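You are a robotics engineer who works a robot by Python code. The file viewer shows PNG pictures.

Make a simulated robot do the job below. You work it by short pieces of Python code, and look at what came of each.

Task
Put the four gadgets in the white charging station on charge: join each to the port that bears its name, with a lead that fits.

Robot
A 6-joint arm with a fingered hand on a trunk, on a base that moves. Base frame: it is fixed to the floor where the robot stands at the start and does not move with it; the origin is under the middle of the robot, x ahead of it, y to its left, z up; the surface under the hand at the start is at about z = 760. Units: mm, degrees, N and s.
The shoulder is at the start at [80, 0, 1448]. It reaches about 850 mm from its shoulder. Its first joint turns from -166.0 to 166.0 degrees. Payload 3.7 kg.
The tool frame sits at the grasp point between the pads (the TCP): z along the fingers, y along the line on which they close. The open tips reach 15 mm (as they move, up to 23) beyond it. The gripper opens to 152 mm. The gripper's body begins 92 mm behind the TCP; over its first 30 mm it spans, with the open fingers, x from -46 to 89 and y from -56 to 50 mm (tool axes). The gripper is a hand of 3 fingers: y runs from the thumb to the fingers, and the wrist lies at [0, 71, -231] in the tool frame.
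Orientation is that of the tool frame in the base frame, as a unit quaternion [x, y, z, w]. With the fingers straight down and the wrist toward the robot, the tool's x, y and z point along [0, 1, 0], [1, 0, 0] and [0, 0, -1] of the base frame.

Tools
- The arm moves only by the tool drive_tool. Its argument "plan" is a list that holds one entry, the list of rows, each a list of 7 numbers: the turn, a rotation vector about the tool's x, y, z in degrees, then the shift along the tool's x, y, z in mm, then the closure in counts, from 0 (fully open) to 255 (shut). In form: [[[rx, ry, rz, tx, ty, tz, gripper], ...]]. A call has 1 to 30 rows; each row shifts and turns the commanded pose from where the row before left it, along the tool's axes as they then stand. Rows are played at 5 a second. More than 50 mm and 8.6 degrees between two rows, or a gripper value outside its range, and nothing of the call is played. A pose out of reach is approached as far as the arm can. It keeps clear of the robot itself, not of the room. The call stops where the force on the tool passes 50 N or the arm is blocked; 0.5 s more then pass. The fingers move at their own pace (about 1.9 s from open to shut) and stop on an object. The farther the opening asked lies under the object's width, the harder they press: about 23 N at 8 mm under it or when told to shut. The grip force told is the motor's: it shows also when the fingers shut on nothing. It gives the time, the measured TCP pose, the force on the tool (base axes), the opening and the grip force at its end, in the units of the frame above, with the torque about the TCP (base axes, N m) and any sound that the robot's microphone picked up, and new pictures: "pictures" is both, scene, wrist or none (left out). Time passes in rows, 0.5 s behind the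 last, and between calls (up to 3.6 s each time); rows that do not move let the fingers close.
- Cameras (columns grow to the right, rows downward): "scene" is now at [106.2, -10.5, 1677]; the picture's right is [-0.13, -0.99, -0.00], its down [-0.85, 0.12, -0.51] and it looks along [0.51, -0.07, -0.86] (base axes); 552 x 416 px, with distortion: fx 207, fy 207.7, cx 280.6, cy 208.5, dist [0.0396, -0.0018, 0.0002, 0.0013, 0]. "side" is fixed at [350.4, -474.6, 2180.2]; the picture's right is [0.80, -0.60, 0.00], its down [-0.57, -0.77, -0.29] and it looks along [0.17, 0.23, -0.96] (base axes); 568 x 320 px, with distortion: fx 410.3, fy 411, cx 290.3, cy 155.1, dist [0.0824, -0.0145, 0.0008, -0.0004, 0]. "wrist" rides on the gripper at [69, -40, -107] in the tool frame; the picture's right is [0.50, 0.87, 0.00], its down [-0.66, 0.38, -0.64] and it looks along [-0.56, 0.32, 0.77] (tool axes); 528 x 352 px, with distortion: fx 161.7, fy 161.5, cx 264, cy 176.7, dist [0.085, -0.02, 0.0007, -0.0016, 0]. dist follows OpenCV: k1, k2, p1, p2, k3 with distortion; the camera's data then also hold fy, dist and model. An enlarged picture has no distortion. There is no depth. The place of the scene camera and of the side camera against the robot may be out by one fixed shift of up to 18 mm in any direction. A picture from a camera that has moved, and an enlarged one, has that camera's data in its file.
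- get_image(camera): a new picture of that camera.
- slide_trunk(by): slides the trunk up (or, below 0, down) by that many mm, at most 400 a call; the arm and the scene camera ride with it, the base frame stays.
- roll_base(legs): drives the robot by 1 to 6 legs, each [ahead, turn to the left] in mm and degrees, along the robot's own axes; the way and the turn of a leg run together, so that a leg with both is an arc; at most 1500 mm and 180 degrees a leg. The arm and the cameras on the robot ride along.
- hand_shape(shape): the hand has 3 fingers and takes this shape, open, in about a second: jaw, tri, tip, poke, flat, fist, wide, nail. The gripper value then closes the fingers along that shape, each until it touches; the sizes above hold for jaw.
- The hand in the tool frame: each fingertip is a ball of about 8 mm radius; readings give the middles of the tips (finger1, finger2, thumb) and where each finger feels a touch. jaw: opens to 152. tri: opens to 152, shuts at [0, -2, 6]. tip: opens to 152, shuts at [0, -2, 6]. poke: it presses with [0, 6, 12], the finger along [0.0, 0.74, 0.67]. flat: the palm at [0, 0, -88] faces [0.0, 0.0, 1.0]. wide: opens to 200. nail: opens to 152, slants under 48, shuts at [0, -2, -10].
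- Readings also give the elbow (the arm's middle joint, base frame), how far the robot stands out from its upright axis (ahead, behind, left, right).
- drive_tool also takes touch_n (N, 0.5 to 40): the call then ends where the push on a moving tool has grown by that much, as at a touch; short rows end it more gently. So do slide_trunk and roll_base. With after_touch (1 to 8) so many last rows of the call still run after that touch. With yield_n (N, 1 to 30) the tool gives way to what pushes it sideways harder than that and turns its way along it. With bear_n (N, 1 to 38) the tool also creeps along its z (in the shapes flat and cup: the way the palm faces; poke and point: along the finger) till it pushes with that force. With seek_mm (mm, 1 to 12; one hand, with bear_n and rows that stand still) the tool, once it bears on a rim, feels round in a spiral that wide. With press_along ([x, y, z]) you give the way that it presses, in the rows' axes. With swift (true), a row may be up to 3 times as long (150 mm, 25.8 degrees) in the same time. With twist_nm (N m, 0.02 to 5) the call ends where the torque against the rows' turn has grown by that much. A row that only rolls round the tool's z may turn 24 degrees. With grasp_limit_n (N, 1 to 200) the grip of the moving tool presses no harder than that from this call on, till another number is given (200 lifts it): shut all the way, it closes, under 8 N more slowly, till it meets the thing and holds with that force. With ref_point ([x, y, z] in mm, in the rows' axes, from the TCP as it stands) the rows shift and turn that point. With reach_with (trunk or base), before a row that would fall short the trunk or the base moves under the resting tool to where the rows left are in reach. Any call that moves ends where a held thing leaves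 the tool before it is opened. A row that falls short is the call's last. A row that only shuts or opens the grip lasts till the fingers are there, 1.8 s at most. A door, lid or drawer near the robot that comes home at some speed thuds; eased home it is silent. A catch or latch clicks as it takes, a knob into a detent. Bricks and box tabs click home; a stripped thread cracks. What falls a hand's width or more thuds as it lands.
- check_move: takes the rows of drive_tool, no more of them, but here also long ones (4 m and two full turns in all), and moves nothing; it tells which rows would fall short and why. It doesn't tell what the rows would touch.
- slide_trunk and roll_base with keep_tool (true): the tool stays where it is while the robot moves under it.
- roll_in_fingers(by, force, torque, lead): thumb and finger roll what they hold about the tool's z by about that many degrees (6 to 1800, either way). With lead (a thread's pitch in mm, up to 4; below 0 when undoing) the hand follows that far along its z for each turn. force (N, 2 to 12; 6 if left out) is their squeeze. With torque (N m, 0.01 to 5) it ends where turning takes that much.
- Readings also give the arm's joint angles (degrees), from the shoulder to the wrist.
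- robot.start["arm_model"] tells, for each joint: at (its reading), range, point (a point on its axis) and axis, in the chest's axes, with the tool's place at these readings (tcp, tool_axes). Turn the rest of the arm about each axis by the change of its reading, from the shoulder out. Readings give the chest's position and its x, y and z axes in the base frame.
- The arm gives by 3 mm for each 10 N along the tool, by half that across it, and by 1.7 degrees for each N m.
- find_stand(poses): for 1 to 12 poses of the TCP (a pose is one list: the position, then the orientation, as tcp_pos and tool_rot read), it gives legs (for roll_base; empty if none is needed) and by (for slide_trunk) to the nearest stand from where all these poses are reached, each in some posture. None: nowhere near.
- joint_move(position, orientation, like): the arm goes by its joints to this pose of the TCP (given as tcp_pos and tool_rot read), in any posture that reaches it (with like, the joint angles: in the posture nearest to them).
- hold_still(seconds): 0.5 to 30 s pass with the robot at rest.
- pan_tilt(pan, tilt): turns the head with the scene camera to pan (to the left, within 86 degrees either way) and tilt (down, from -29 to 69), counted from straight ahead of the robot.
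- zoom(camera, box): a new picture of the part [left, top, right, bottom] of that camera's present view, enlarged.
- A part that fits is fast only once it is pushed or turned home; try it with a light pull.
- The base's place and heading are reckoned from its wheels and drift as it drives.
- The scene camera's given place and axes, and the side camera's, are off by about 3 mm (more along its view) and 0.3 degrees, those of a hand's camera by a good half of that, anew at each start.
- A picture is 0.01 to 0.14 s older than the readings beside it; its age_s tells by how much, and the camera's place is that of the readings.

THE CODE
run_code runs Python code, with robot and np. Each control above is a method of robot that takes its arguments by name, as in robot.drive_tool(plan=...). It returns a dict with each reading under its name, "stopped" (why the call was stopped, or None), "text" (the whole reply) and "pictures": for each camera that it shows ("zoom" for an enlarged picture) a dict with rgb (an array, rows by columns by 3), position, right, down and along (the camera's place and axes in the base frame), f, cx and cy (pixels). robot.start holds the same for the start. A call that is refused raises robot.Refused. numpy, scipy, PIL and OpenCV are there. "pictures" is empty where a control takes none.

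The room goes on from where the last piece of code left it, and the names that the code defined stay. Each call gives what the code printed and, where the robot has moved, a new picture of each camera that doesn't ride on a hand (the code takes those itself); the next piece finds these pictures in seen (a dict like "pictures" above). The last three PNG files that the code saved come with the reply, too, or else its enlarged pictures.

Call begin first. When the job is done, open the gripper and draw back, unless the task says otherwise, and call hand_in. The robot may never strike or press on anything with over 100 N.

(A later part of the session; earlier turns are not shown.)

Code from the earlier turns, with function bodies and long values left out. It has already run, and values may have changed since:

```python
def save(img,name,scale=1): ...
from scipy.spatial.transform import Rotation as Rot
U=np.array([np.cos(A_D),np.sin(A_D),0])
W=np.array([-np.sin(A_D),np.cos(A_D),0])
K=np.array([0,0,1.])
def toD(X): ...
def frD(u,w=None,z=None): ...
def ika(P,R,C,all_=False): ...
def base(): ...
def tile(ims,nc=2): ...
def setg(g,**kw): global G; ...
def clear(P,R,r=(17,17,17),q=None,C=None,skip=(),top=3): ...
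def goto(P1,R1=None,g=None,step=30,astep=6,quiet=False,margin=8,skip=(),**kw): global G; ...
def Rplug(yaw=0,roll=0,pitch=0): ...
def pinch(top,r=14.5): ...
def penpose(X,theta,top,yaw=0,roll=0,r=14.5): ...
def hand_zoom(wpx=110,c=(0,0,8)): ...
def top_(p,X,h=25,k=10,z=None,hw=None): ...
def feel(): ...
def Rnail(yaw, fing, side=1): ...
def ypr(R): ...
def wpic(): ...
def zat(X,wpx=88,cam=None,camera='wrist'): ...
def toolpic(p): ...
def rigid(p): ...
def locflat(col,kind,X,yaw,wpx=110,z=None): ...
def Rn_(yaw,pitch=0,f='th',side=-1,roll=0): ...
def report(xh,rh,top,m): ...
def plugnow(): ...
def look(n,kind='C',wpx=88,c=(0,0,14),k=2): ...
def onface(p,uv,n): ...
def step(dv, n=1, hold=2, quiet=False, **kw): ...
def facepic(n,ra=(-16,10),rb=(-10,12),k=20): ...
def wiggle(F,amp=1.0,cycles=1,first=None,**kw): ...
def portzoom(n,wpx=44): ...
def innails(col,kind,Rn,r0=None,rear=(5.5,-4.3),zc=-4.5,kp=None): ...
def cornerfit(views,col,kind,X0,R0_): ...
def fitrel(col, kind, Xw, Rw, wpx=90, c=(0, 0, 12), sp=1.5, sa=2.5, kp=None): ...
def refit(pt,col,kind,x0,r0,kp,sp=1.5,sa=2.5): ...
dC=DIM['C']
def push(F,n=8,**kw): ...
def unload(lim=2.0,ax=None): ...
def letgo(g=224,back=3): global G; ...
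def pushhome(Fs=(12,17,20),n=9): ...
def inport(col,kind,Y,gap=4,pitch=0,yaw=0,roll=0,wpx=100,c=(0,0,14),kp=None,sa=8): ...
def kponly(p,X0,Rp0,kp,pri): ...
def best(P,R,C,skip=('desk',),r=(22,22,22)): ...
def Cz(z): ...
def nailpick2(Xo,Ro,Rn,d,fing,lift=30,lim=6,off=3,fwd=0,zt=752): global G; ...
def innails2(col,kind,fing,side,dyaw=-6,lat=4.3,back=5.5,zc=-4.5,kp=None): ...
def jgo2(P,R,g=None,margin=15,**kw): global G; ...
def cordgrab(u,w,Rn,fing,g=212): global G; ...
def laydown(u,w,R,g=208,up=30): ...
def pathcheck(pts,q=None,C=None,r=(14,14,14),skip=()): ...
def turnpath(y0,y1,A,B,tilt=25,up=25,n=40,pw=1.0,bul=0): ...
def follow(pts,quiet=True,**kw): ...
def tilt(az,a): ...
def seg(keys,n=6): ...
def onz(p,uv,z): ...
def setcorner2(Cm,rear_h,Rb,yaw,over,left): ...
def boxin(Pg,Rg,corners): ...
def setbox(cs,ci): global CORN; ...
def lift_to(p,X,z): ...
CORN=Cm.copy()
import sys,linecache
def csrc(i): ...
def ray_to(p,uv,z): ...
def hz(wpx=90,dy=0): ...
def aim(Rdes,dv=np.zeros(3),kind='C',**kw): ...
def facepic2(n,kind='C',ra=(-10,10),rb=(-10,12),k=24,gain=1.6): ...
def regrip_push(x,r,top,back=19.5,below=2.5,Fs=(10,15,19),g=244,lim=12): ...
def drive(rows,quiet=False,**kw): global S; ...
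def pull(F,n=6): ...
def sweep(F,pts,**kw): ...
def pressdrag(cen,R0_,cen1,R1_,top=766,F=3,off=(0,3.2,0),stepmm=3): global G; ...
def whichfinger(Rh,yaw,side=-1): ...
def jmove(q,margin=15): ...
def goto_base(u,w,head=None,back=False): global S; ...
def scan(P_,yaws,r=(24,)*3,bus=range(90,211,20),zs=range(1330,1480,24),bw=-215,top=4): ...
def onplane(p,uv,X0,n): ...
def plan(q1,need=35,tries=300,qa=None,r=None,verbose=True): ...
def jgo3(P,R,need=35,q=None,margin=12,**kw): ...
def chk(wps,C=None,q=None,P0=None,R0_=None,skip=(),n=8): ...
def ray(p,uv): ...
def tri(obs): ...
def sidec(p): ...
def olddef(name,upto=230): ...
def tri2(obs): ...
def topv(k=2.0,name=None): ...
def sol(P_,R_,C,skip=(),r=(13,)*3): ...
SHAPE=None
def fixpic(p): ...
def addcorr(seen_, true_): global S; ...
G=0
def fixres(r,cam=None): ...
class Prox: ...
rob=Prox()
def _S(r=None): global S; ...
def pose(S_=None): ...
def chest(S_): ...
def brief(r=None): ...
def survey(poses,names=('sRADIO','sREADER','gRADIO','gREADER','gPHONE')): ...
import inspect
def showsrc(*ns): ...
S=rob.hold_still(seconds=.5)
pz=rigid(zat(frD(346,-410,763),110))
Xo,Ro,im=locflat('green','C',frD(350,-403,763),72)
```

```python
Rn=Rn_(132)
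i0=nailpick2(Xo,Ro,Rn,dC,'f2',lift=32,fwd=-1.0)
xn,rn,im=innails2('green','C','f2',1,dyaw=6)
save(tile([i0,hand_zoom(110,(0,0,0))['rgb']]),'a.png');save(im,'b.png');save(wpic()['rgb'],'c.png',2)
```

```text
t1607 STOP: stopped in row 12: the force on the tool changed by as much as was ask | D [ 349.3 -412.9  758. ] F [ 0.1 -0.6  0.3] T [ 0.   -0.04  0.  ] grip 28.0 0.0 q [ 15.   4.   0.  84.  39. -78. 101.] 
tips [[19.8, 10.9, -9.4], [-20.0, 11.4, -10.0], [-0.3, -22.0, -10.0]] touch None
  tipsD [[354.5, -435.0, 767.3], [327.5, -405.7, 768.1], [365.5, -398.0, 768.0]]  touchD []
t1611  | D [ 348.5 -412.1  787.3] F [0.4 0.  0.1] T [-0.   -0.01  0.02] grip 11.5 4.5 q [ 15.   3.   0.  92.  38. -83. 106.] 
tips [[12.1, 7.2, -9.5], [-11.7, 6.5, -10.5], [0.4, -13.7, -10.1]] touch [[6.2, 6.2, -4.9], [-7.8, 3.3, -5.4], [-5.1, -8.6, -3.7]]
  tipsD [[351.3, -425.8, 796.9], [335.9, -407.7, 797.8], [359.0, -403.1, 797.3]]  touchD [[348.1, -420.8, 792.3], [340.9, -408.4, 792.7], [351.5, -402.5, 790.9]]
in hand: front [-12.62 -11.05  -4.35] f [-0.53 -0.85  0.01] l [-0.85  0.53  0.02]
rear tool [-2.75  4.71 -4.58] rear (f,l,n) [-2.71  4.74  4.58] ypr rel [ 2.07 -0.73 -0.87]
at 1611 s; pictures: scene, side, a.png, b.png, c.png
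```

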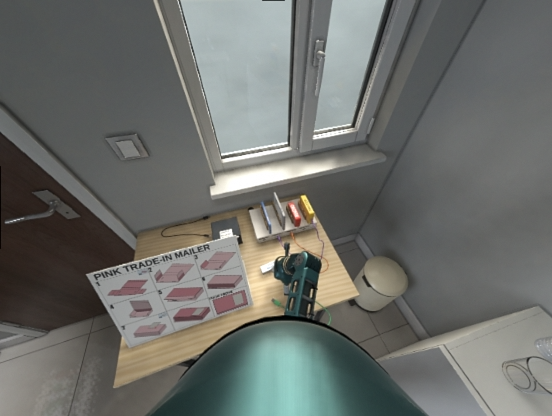

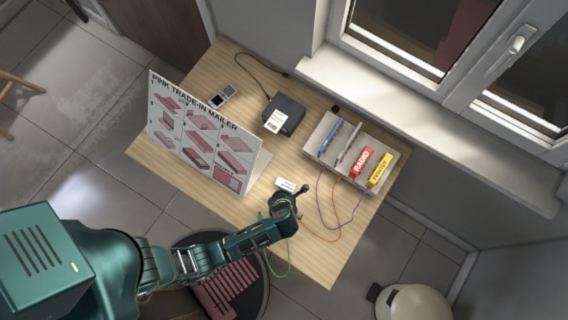

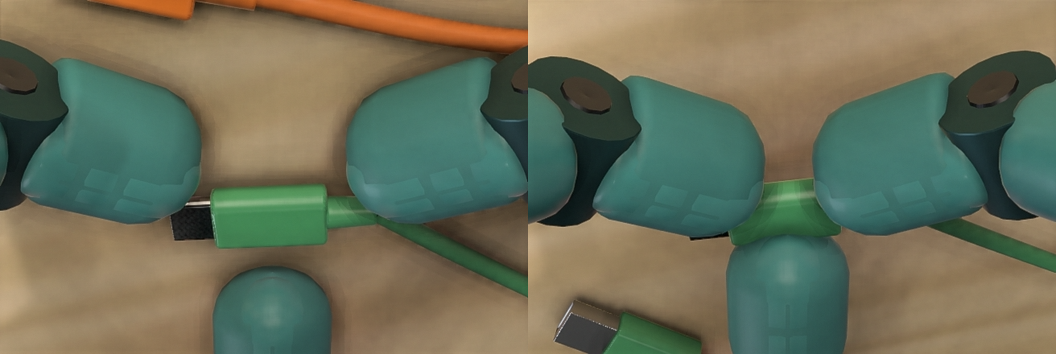

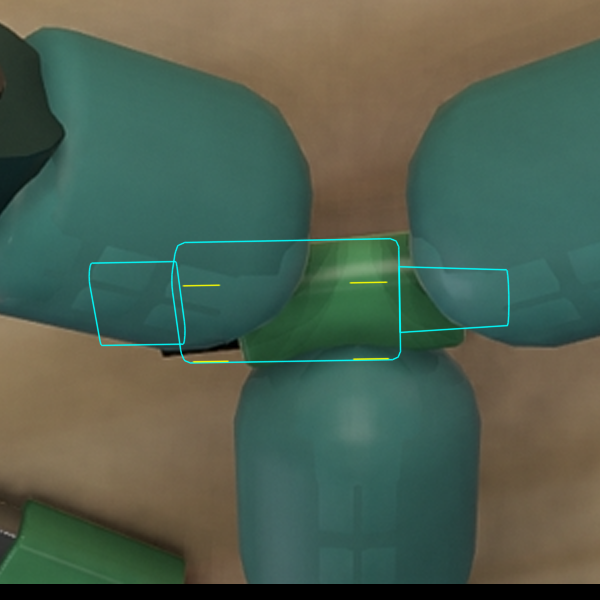

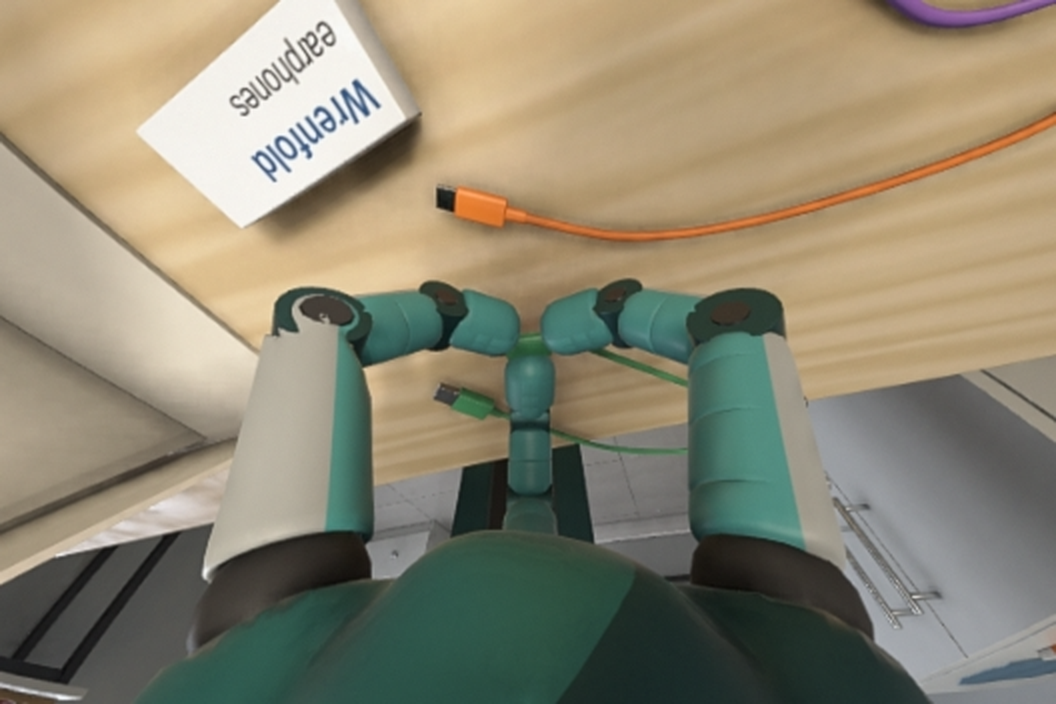

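```python
xn,rn,im=innails2('green','C','f2',1,dyaw=5,back=8.1)
save(im,'b.png')
rear_h=xn-dC['Lb']*rn[:,0]
for y in (99,102,105,108):
    Rb=Rn_(y);T=CORN+Rplug(48)@np.array([-3.5,0,0])-Rb@np.array([rear_h[0],rear_h[1],0]);T[2]=780
    print(y,ypr(Rb@rn).round(1),toD(T).round(1),sol(T,Rb,chest(S),('desk','ear')))
```

```text
in hand: front [-11.17  -6.17  -4.25] f [-0.62 -0.78  0.01] l [-0.78  0.62  0.03]
rear tool [ 0.45  8.35 -4.45] rear (f,l,n) [-7.46  3.79  4.45] ypr rel [ 8.65 -0.6  -1.57]
99 [47.6 -0.6 -1.6] [ 431.2 -399.3  780. ] m26 q5 21 q6 -56 q7 145 c62read
102 [50.6 -0.6 -1.6] [ 431.1 -398.8  780. ] m30 q5 23 q6 -57 q7 141 c59read
105 [53.6 -0.6 -1.6] [ 431.  -398.4  780. ] m34 q5 25 q6 -58 q7 137 c56read
108 [56.6 -0.6 -1.6] [ 430.9 -398.   780. ] m38 q5 27 q6 -60 q7 133 c54read
at 1611 s; pictures: b.png
```

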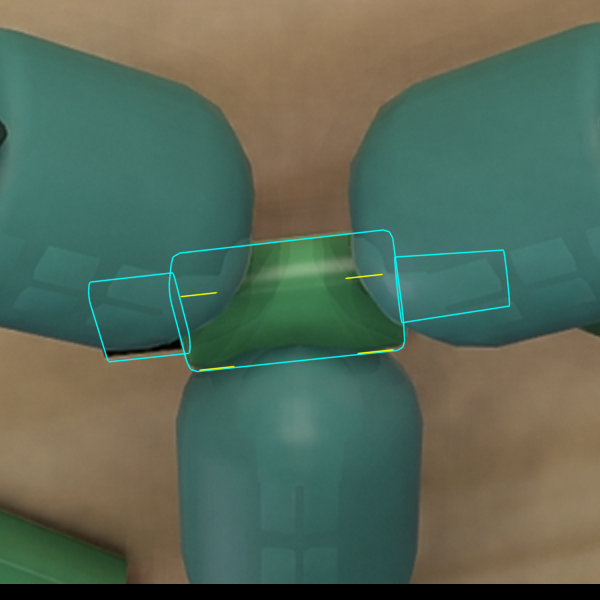

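```python
Rb=Rn_(99)
step(8*K,2,0,True)
T=CORN+Rplug(48)@np.array([-3.5,0,0])-Rb@np.array([rear_h[0],rear_h[1],0]);T[2]=796
goto(T+12*U+6*W,Rb,step=8,astep=4,margin=0,skip=('ear',),quiet=True)
pz0=rigid(hand_zoom(150,(0,0,10)))
T[2]=786;goto(T,Rb,step=4,margin=0,skip=('ear',))
pz=rigid(hand_zoom(150,(0,0,0)))
save(tile([top_(pz0,CORN+8*U+8*W,28,10,z=779),top_(pz,CORN+8*U+8*W,28,10,z=779)]),'a.png');save(wpic()['rgb'],'c.png',2)
P,R=pose();print('rear',toD(P+R@rear_h));topv(2,'b.png')
```

```text
t1616  | D [ 430.5 -399.5  784.4] F [ 0.1  0.2 -0.9] T [0.   0.   0.02] grip 11.9 4.4 q [  3.   9.   0.  83.  21. -58. 146.] 
rear [ 422.29 -401.28  788.82]
at 1616 s; pictures: scene, side, a.png, c.png, b.png
```

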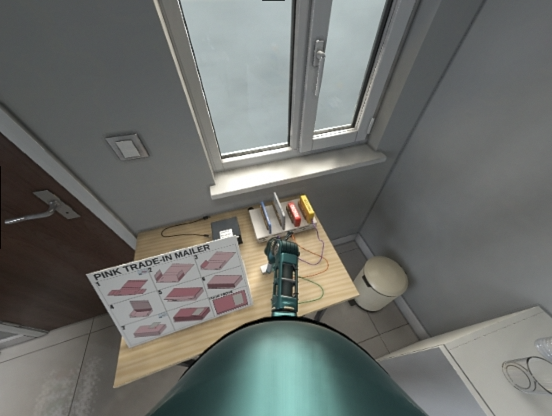

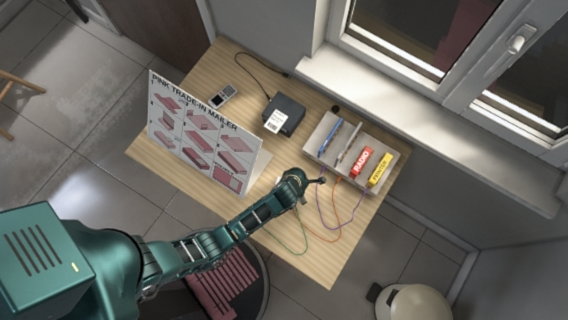

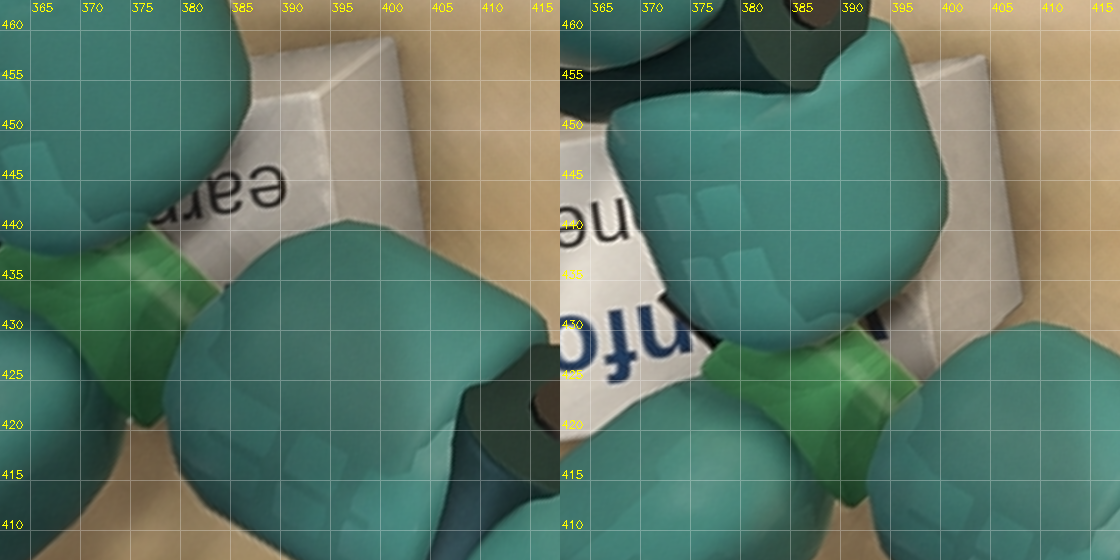

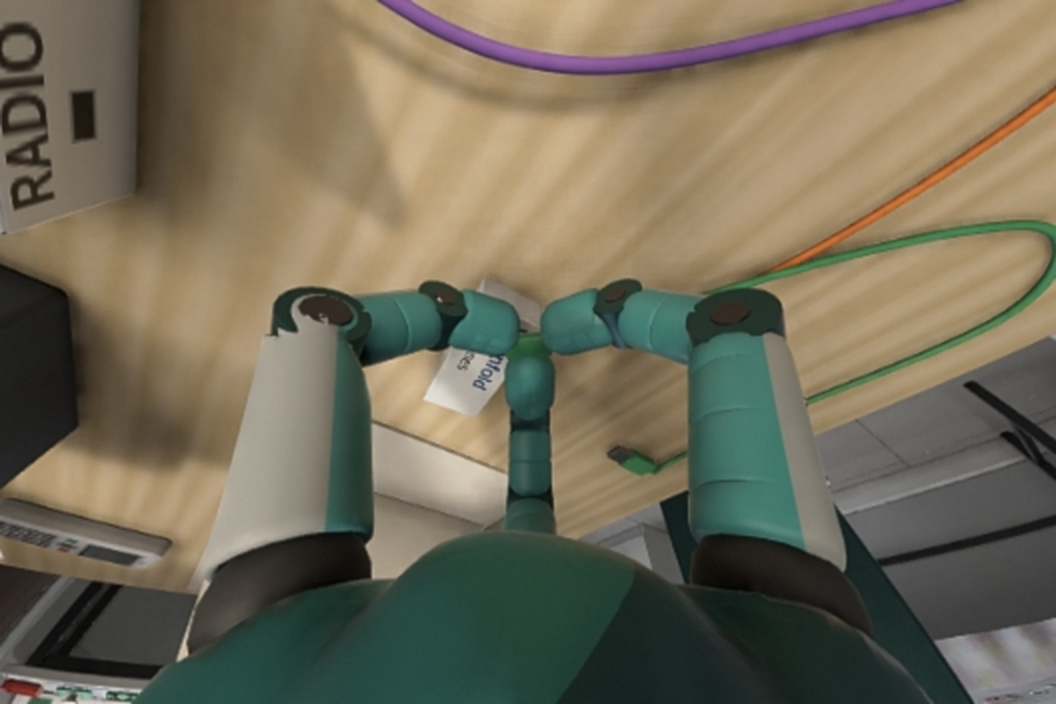

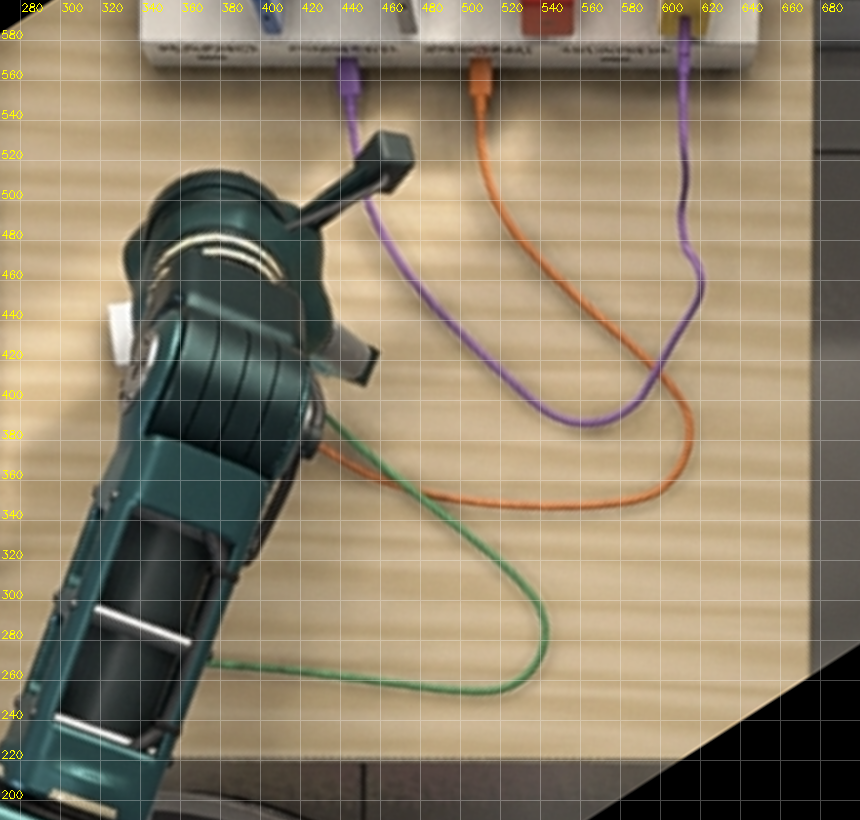

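```python
Cm=lift_to(pz,frD(432.8,-408.2,779),760);Cc=lift_to(pz,frD(457.4,-404.7,779),760);print('corner',toD(Cm),toD(Cc))
P,R=pose();re=P+R@rear_h;f=(R@rn)[:,0];f[2]=0;f/=np.linalg.norm(f);print('plug yaw',ypr(R@rn))
dv=Cm-3.0*f-re;dv[2]=0;print(toD(dv))
step(dv,2,2,True)
step(-9*K,14,0,touch_n=1.2);feel()
z1=hand_zoom(110,(0,0,0))
setg(228,grasp_limit_n=200);drive([[0,0,0,0,0,0,G]]*4,True);feel()
z2=rigid(hand_zoom(110,(0,0,0)))
save(tile([z1['rgb'],z2['rgb']]),'a.png')
```

```text
corner [ 424.85 -399.6   760.  ] [ 453.59 -395.51  760.  ]
plug yaw [47.45 -0.38 -1.61]
[ 0.53 -0.53  0.  ]
t1620 STOP: stopped in row 14: the force on the tool changed by as much as was ask | D [ 429.2 -401.   777.5] F [0.3 0.1 0.1] T [-0.04 -0.02  0.01] grip 11.6 4.3 q [  3.  10.   0.  81.  22. -56. 145.] 
tips [[12.1, 7.2, -9.5], [-11.7, 6.5, -10.5], [0.4, -13.7, -10.1]] touch [[6.0, 6.1, -5.2], [-8.2, 1.9, -5.2], [-4.8, -9.1, -5.8]]
  tipsD [[423.9, -414.1, 787.0], [420.9, -390.4, 788.0], [442.8, -399.3, 787.6]]  touchD [[424.1, -407.9, 782.7], [426.0, -393.2, 782.7], [437.4, -394.9, 783.3]]
tips [[13.5, 8.3, -9.5], [-13.2, 7.8, -10.2], [-0.3, -16.9, -9.4]] touch None
  tipsD [[423.0, -415.6, 786.8], [419.4, -389.2, 787.6], [445.8, -398.1, 786.9]]  touchD []
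at 1622 s; pictures: scene, side, a.png
```

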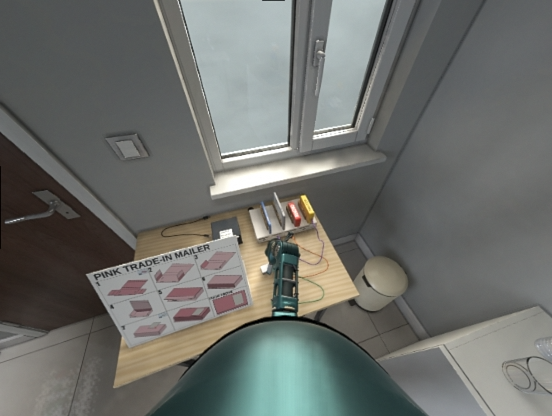

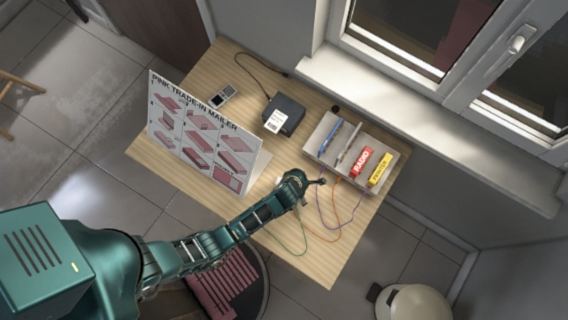

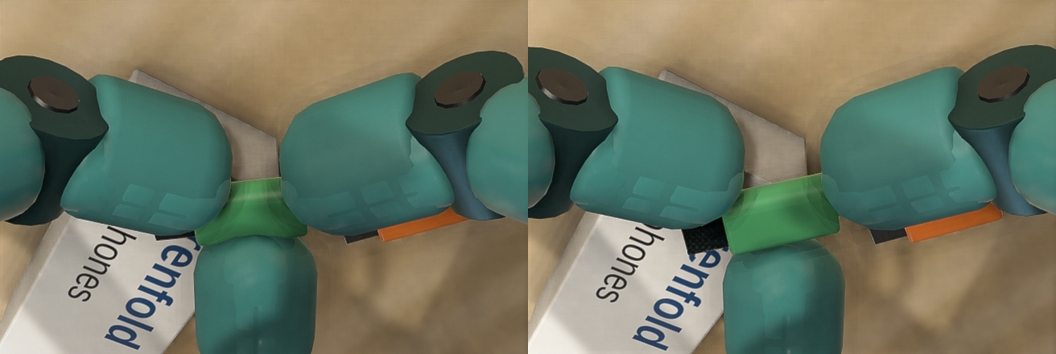

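```python
setg(216);drive([[0,0,0,0,0,0,G]]*4,True);feel()
z3=rigid(hand_zoom(110,(0,0,0)))
save(tile([z2['rgb'],z3['rgb']]),'a.png')
save(top_(z3,Cm+6*U+6*W,22,14,z=782),'b.png')
```

```text
tips [[17.0, 10.0, -10.1], [-16.9, 9.8, -9.9], [0.1, -20.3, -10.2]] touch None
  tipsD [[421.9, -419.3, 787.3], [416.9, -385.8, 787.2], [449.2, -398.0, 787.6]]  touchD []
at 1624 s; pictures: scene, side, a.png, b.png
```

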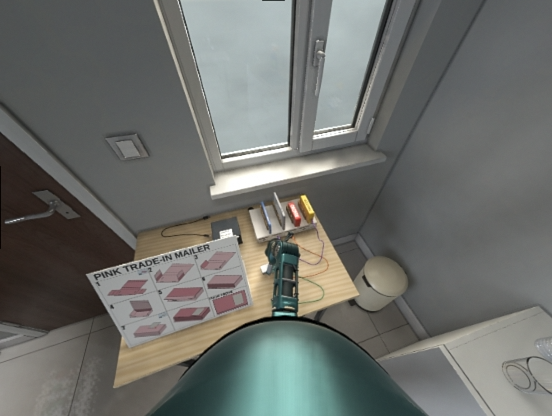

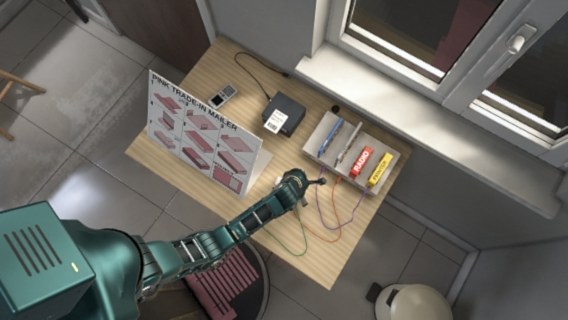

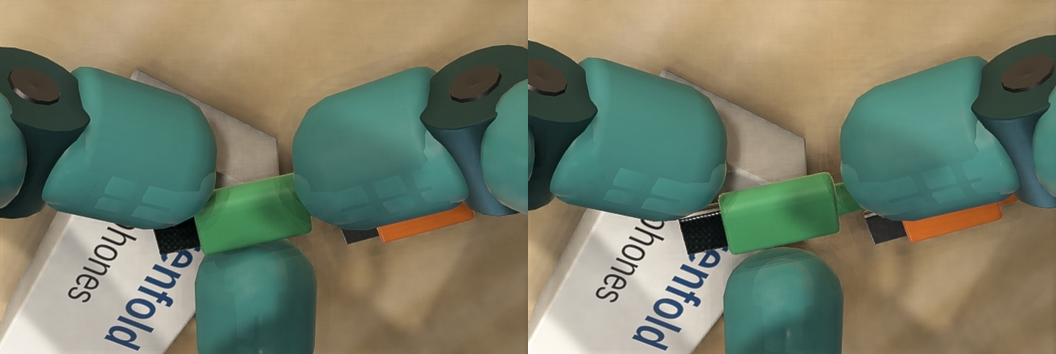

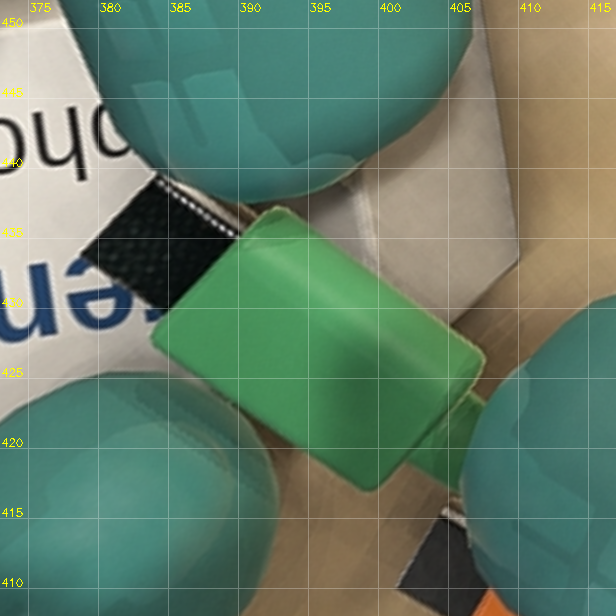

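```python
setg(200);drive([[0,0,0,0,0,0,G]]*2,True)
z4=rigid(hand_zoom(110,(0,0,0)))
step(10*K,4,0,True);step(20*K,3,1,True)
z5=rigid(zat(Cm+5*U+6*W+22*K,80))
CORN=Cm.copy();CORN[2]=779
Xc,Rc,off,im=cornerfit([z4,z5],'green','C',frD(433,-388,782.5),Rplug(54))
save(im,'a.png');save(wpic()['rgb'],'c.png',2)
Xpin=Xc-15.5*Rc[:,0];Xpin[2]=782.3
for z in (1200,1220,1240,1260,1280,1300):
    C=(np.array([*chest(S)[0][:2],z]),chest(S)[1])
    print(z,[sol(*penpose(Xpin,60,'th',y),C,('ear',)) for y in (46,50,54)])
```

```text
fit D [ 433.7 -389.8  784.6] ypr [46.4 11.1  2.6] n [182, 213] cost 5.6 sd [0.81 0.68 0.91 3.13 2.4  1.47] {} off mm [[-0.0, -0.2], [0.0, 0.1]]
corner in plug frame (from rear): [ 4.56 -0.52 -2.92]
1200 ['m19 q5 100 q6 -95 q7 92 c14desk', 'm15 q5 100 q6 -99 q7 92 c14desk', 'm11 q5 100 q6 -103 q7 91 c14desk']
1220 ['m18 q5 99 q6 -96 q7 88 c14desk', 'm14 q5 99 q6 -100 q7 87 c14desk', 'm11 q5 98 q6 -103 q7 86 c14desk']
1240 ['m17 q5 99 q6 -97 q7 83 c14desk', 'm13 q5 98 q6 -101 q7 82 c14desk', 'm10 q5 97 q6 -104 q7 81 c14desk']
1260 ['m16 q5 98 q6 -98 q7 78 c14desk', 'm13 q5 97 q6 -101 q7 77 c14desk', 'm9 q5 96 q6 -105 q7 75 c14desk']
1280 ['m16 q5 97 q6 -98 q7 72 c14desk', 'm12 q5 96 q6 -102 q7 71 c14desk', 'm8 q5 94 q6 -106 q7 68 c14desk']
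1300 ['m15 q5 96 q6 -99 q7 66 c14desk', 'm11 q5 94 q6 -103 q7 63 c14desk', 'm8 q5 91 q6 -106 q7 58 c14desk']
at 1627 s; pictures: scene, side, a.png, c.png
```

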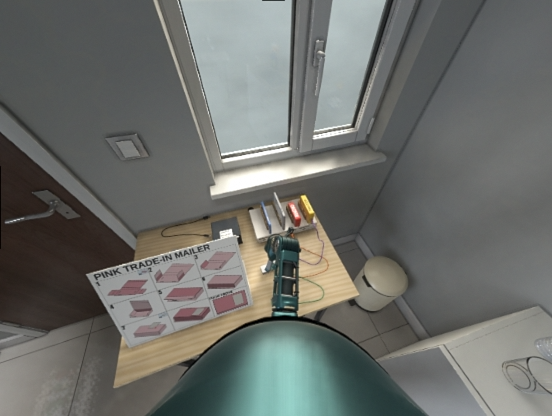

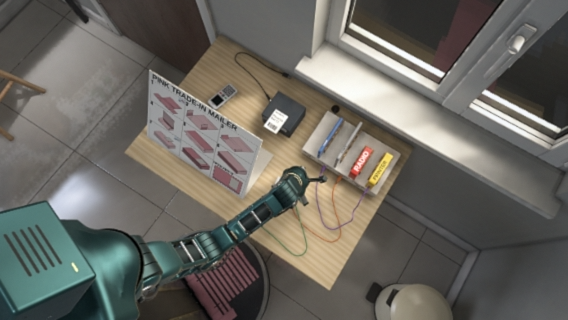

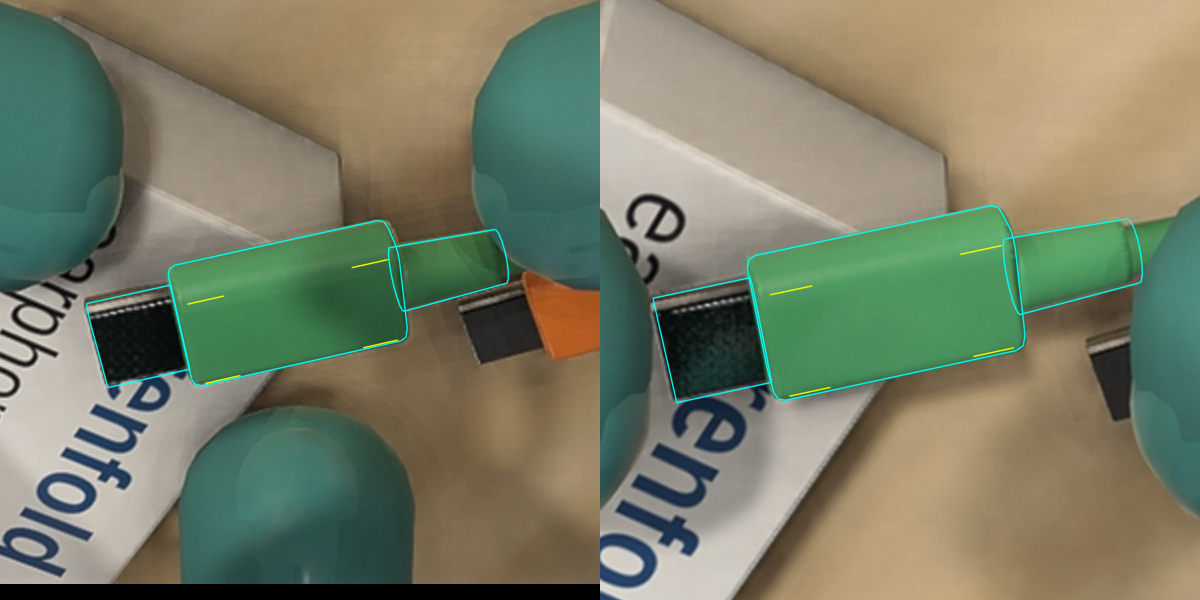

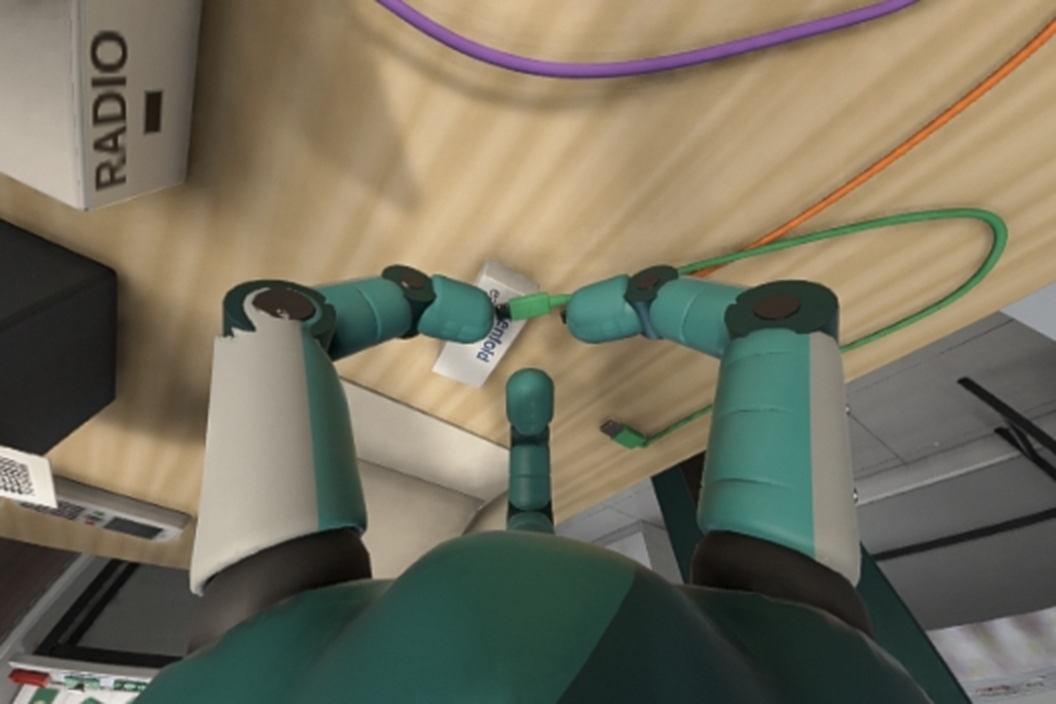

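```python
step(70*K,4,0,True)
print(clear(*pose(),(84,84,84)))
S=rob.hand_shape(shape='tip');G=0;setg(205)
Pq,Rq=penpose(frD(410,-425,860),60,'th',40,r=22)
print([(q.round(),round(m)) for q,m in ika(Pq,Rq,chest(S))])
chk([(Pq,Rq)])
```

```text
[(38.3, 'sign', 'f2'), (47.8, 'phone', 'th'), (81.5, 'station', 'th')]
[(array([ 37.,  14.,   0.,  56.,  98., -97.,  71.]), 18), (array([-143.,  -62.,    0.,   56.,  -93., -100.,    6.]), 4)]
[ 410. -425.  873.] [ 37  14   0  56  98 -97  71] m 18 jump 15 (63.1, 'sign', 'f2')
at 1632 s; pictures: scene, side
```

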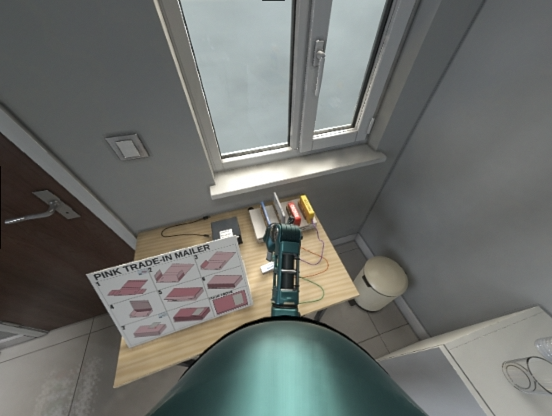

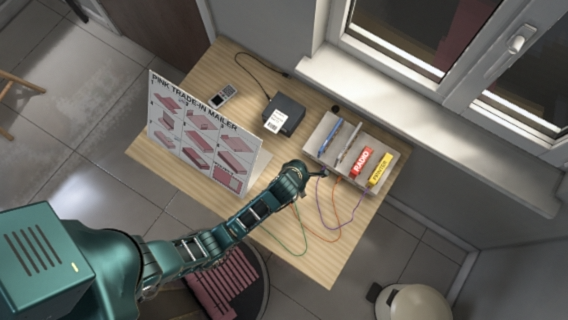

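```python
goto(Pq,Rq,step=20,astep=6,quiet=True)
S=rob.slide_trunk(by=float(1250-chest(S)[0][2]),keep_tool=True);brief();base()
Pq,Rq=penpose(Xpin-14*Rplug(48)[:,0]+24*K,58,'th',48,r=22)
goto(Pq,Rq,step=15,margin=0,skip=('ear',))
p1=rigid(zat(Xc-9*Rc[:,0],90))
Xc,Rc,off,im=cornerfit([z4,z5,p1],'green','C',Xc,Rc);save(im,'a.png');save(wpic()['rgb'],'c.png',2)
```

```text
t1637  | D [ 410.4 -426.6  870. ] F [-0.1 -0.3 -0.2] T [-0.01  0.   -0.01] grip 28.6 0.1 q [ 38.   9.   0.  91. 100. -93. 100.] 
base D [ -49. -269.] head D -16.4 chest [ -51. -269. 1251.] out [522.0, 268.0, 304.0, 304.0]
t1638  | D [ 414.3 -410.3  818.6] F [-0.5 -0.1  0.6] T [0.04 0.02 0.02] grip 28.6 0.0 q [  35.   13.    0.   74.   98. -100.   89.] 
fit D [ 434.  -389.7  784.7] ypr [46.7 10.7  1.8] n [183, 215, 79] cost 7.7 sd [0.63 0.62 0.8  3.   2.06 1.25] {} off mm [[0.2, -0.1], [0.3, 0.3], [-0.2, -0.5]]
corner in plug frame (from rear): [ 4.3  -0.18 -3.11]
at 1638 s; pictures: scene, side, a.png, c.png
```

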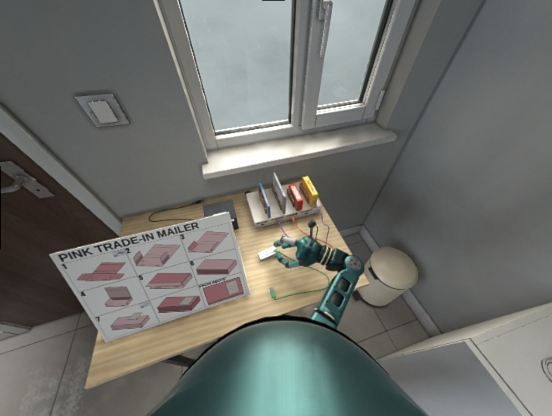

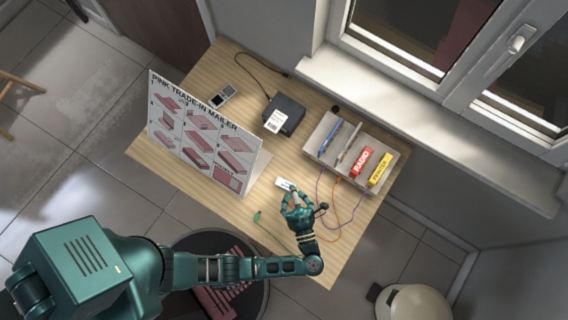

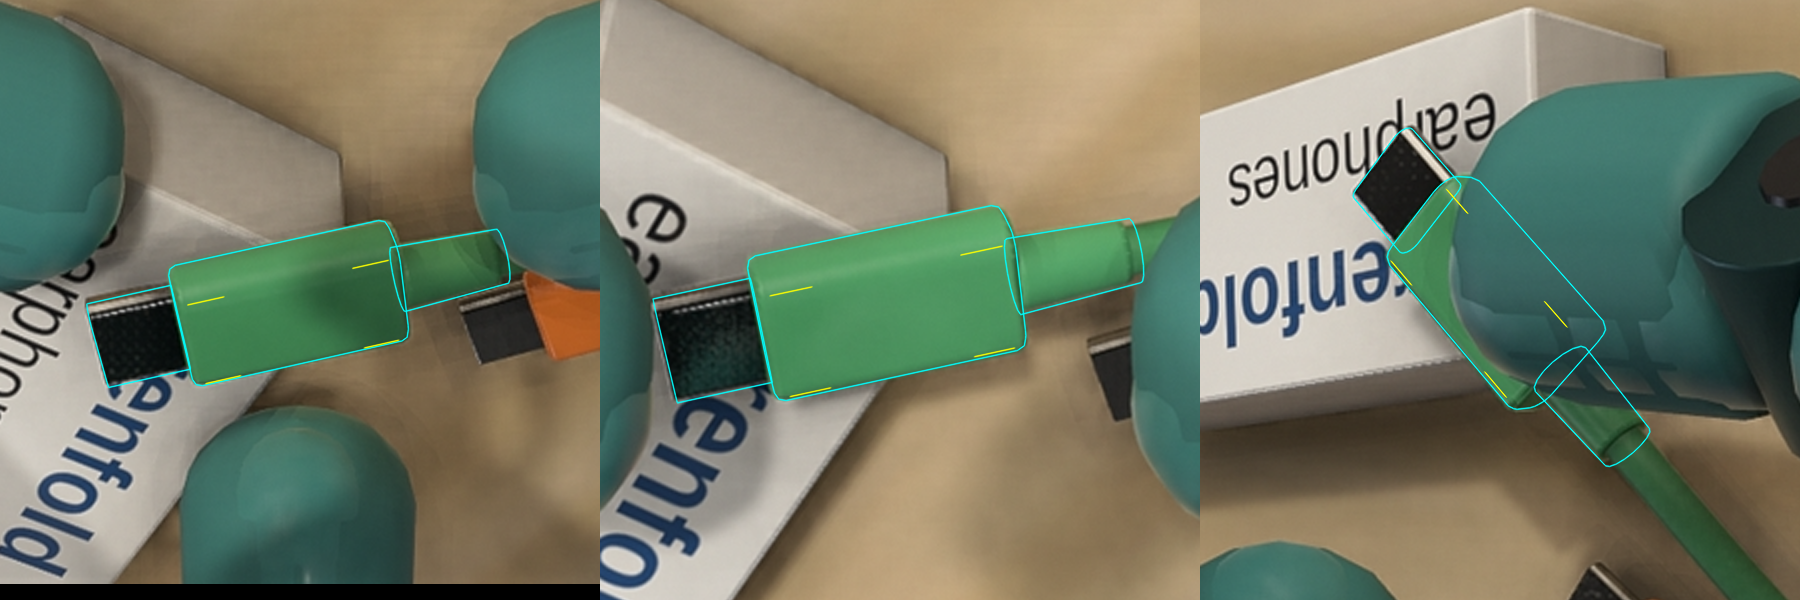

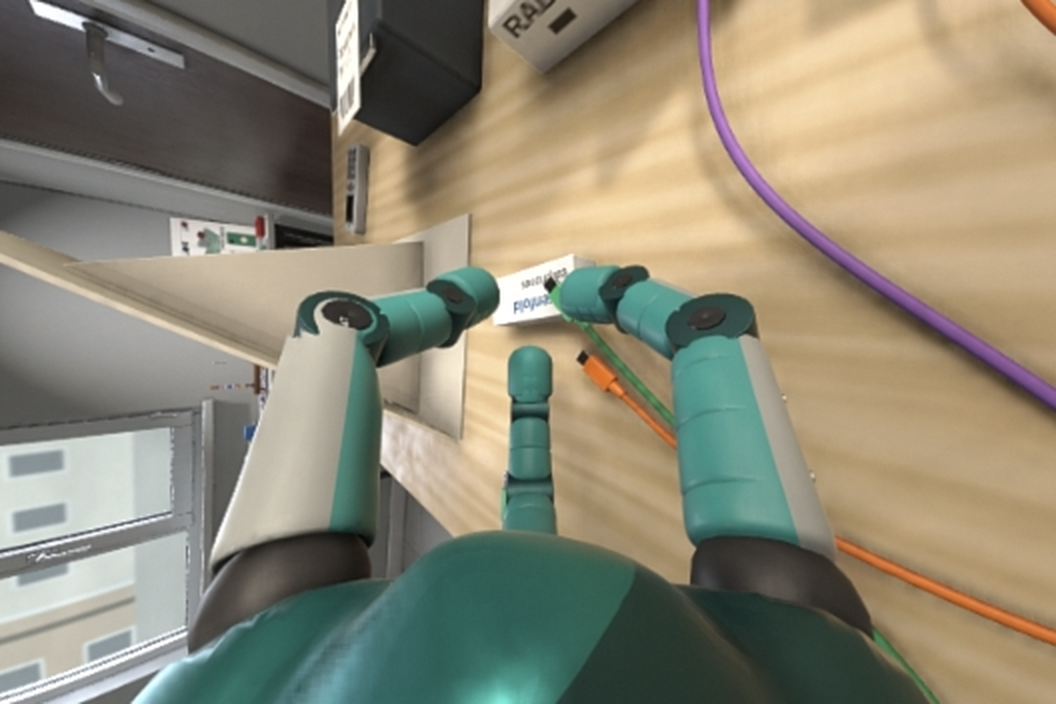

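```python
Xpin=Xc-15.5*Rc[:,0];print(toD(Xpin));Xpin[2]=782.3
Pg,Rg=penpose(Xpin,61,'th',47,r=14.5)
goto(Pg-20*Rg[:,2]+6*K,Rg,step=8,margin=0,skip=('ear',),touch_n=2.5,quiet=True)
goto(Pg-6*Rg[:,2]+2*K,Rg,step=6,margin=0,skip=('ear',),touch_n=2.5,quiet=True)
goto(Pg,Rg,step=2,margin=0,skip=('ear',),touch_n=2.5)
x,r,pt,im=fitrel('green','C',Xc,Rc);print('pinch in plug frame',r.T@(pinch('th')-x),'ypr',ypr(pose()[1]@r));save(im,'a.png');feel()
```

```text
[ 423.59 -400.82  781.84]
t1642  | D [ 423.3 -402.7  791.4] F [ 0.   0.4 -0.7] T [ 0.    0.   -0.02] grip 28.6 0.1 q [ 34.  14.   0.  64.  99. -99.  80.] 
pinch in plug frame [-16.11  -1.38  -0.33] ypr [46.79 10.19  1.44]
tips [[19.6, 11.3, 5.8], [-20.5, 10.6, 5.3], [0.0, -23.1, 7.3]] touch None
  tipsD [[437.3, -416.4, 778.7], [408.0, -389.0, 779.6], [435.3, -389.8, 808.1]]  touchD []
at 1642 s; pictures: scene, side, a.png
```

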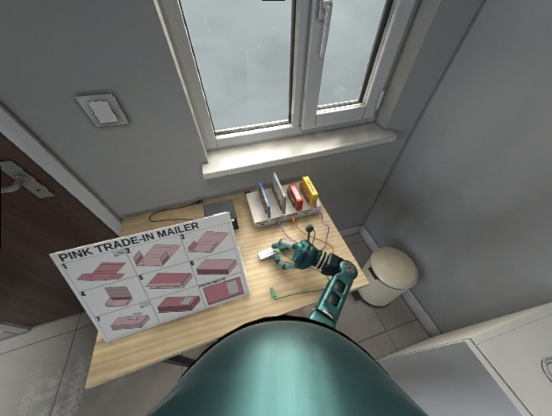

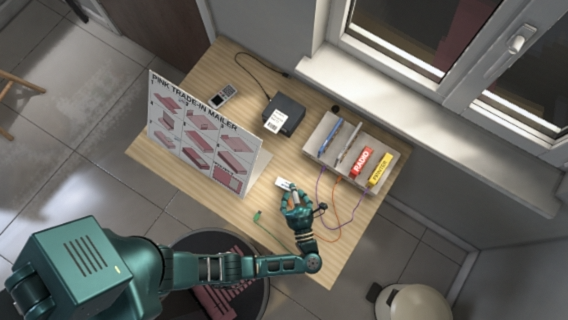

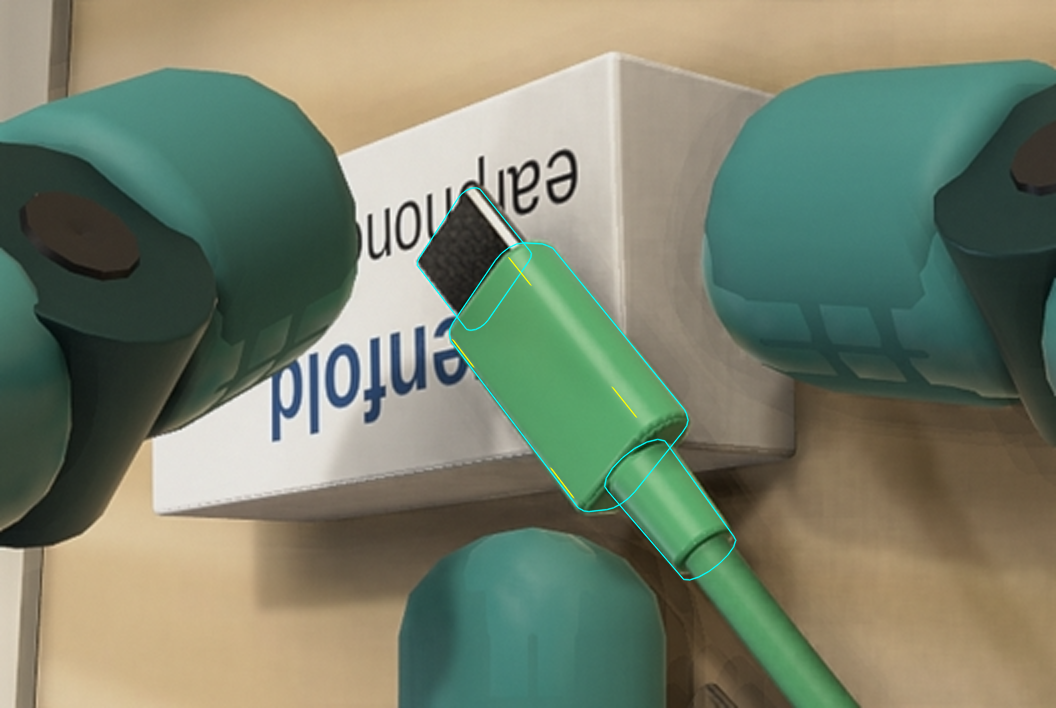

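```python
Rp=Rplug(47);step(Rp@np.array([.4,1.4,0.]),2,2,True)
setg(240,grasp_limit_n=8);drive([[0,0,0,0,0,0,G]]*3);feel()
i1=hand_zoom(90,(0,0,12))
step(10*K+Rp@np.array([-2,0,0]),4,2);feel()
setg(244,grasp_limit_n=11);drive([[0,0,0,0,0,0,G]]*5);feel()
P,R=pose();goto(P+[0,0,30]+Rp@np.array([3,0,0]),R,step=6,margin=0,quiet=True)
pz=hz(90);pt=toolpic(pz)
save(i1['rgb'],'a.png',2);save(pz['rgb'],'b.png',2)
```

```text
t1645  | D [ 421.5 -402.1  791.9] F [ 0.4  0.2 -0.1] T [ 0.02  0.02 -0.02] grip 12.5 7.9 q [ 34.  14.   0.  65.  99. -99.  80.] mean F [-0.  -0.1 -0. ]
tips [[11.7, 5.9, 4.3], [-11.2, 5.5, 4.8], [0.1, -8.4, 2.7]] touch [[5.0, 4.7, 4.0], [-5.5, 5.1, 4.2], [0.7, -2.0, 7.2]]
  tipsD [[430.6, -409.4, 784.6], [414.3, -393.3, 784.8], [426.0, -397.5, 797.9]]  touchD [[426.0, -404.6, 785.8], [418.3, -397.5, 785.4], [427.0, -397.3, 790.2]]
t1646  | D [ 421.  -403.3  801.2] F [-1.  -0.3 -0.3] T [-0.02  0.03  0.  ] grip 12.5 8.2 q [ 34.  13.   0.  68. 100. -99.  82.] mean F [-0.2 -0.2  0.2]
tips [[11.7, 5.9, 4.3], [-11.2, 5.5, 4.8], [0.1, -8.4, 2.7]] touch [[4.9, 5.4, 5.1], [-4.6, 5.9, 4.3], [0.6, -1.7, 7.0]]
  tipsD [[430.1, -410.7, 794.0], [413.9, -394.5, 794.1], [425.5, -398.7, 807.2]]  touchD [[425.8, -405.3, 794.0], [418.3, -399.5, 794.0], [426.2, -398.7, 799.3]]
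t1648  | D [ 421.  -403.   801.1] F [-0.1  0.4 -0.1] T [-0.04  0.05  0.03] grip 12.3 11.1 q [ 34.  13.   0.  68. 100. -99.  82.] mean F [-0.1  0.1 -0.2]
tips [[11.7, 5.9, 4.3], [-11.2, 5.5, 4.8], [-0.3, -6.4, 2.5]] touch [[5.9, 5.1, 3.8], [-5.0, 4.7, 4.4], [0.0, -2.3, 6.5]]
  tipsD [[430.2, -410.4, 793.9], [413.9, -394.2, 794.0], [424.4, -398.9, 805.5]]  touchD [[425.9, -406.4, 794.8], [418.5, -398.4, 794.9], [425.7, -398.0, 799.9]]
at 1649 s; pictures: scene, side, a.png, b.png
```

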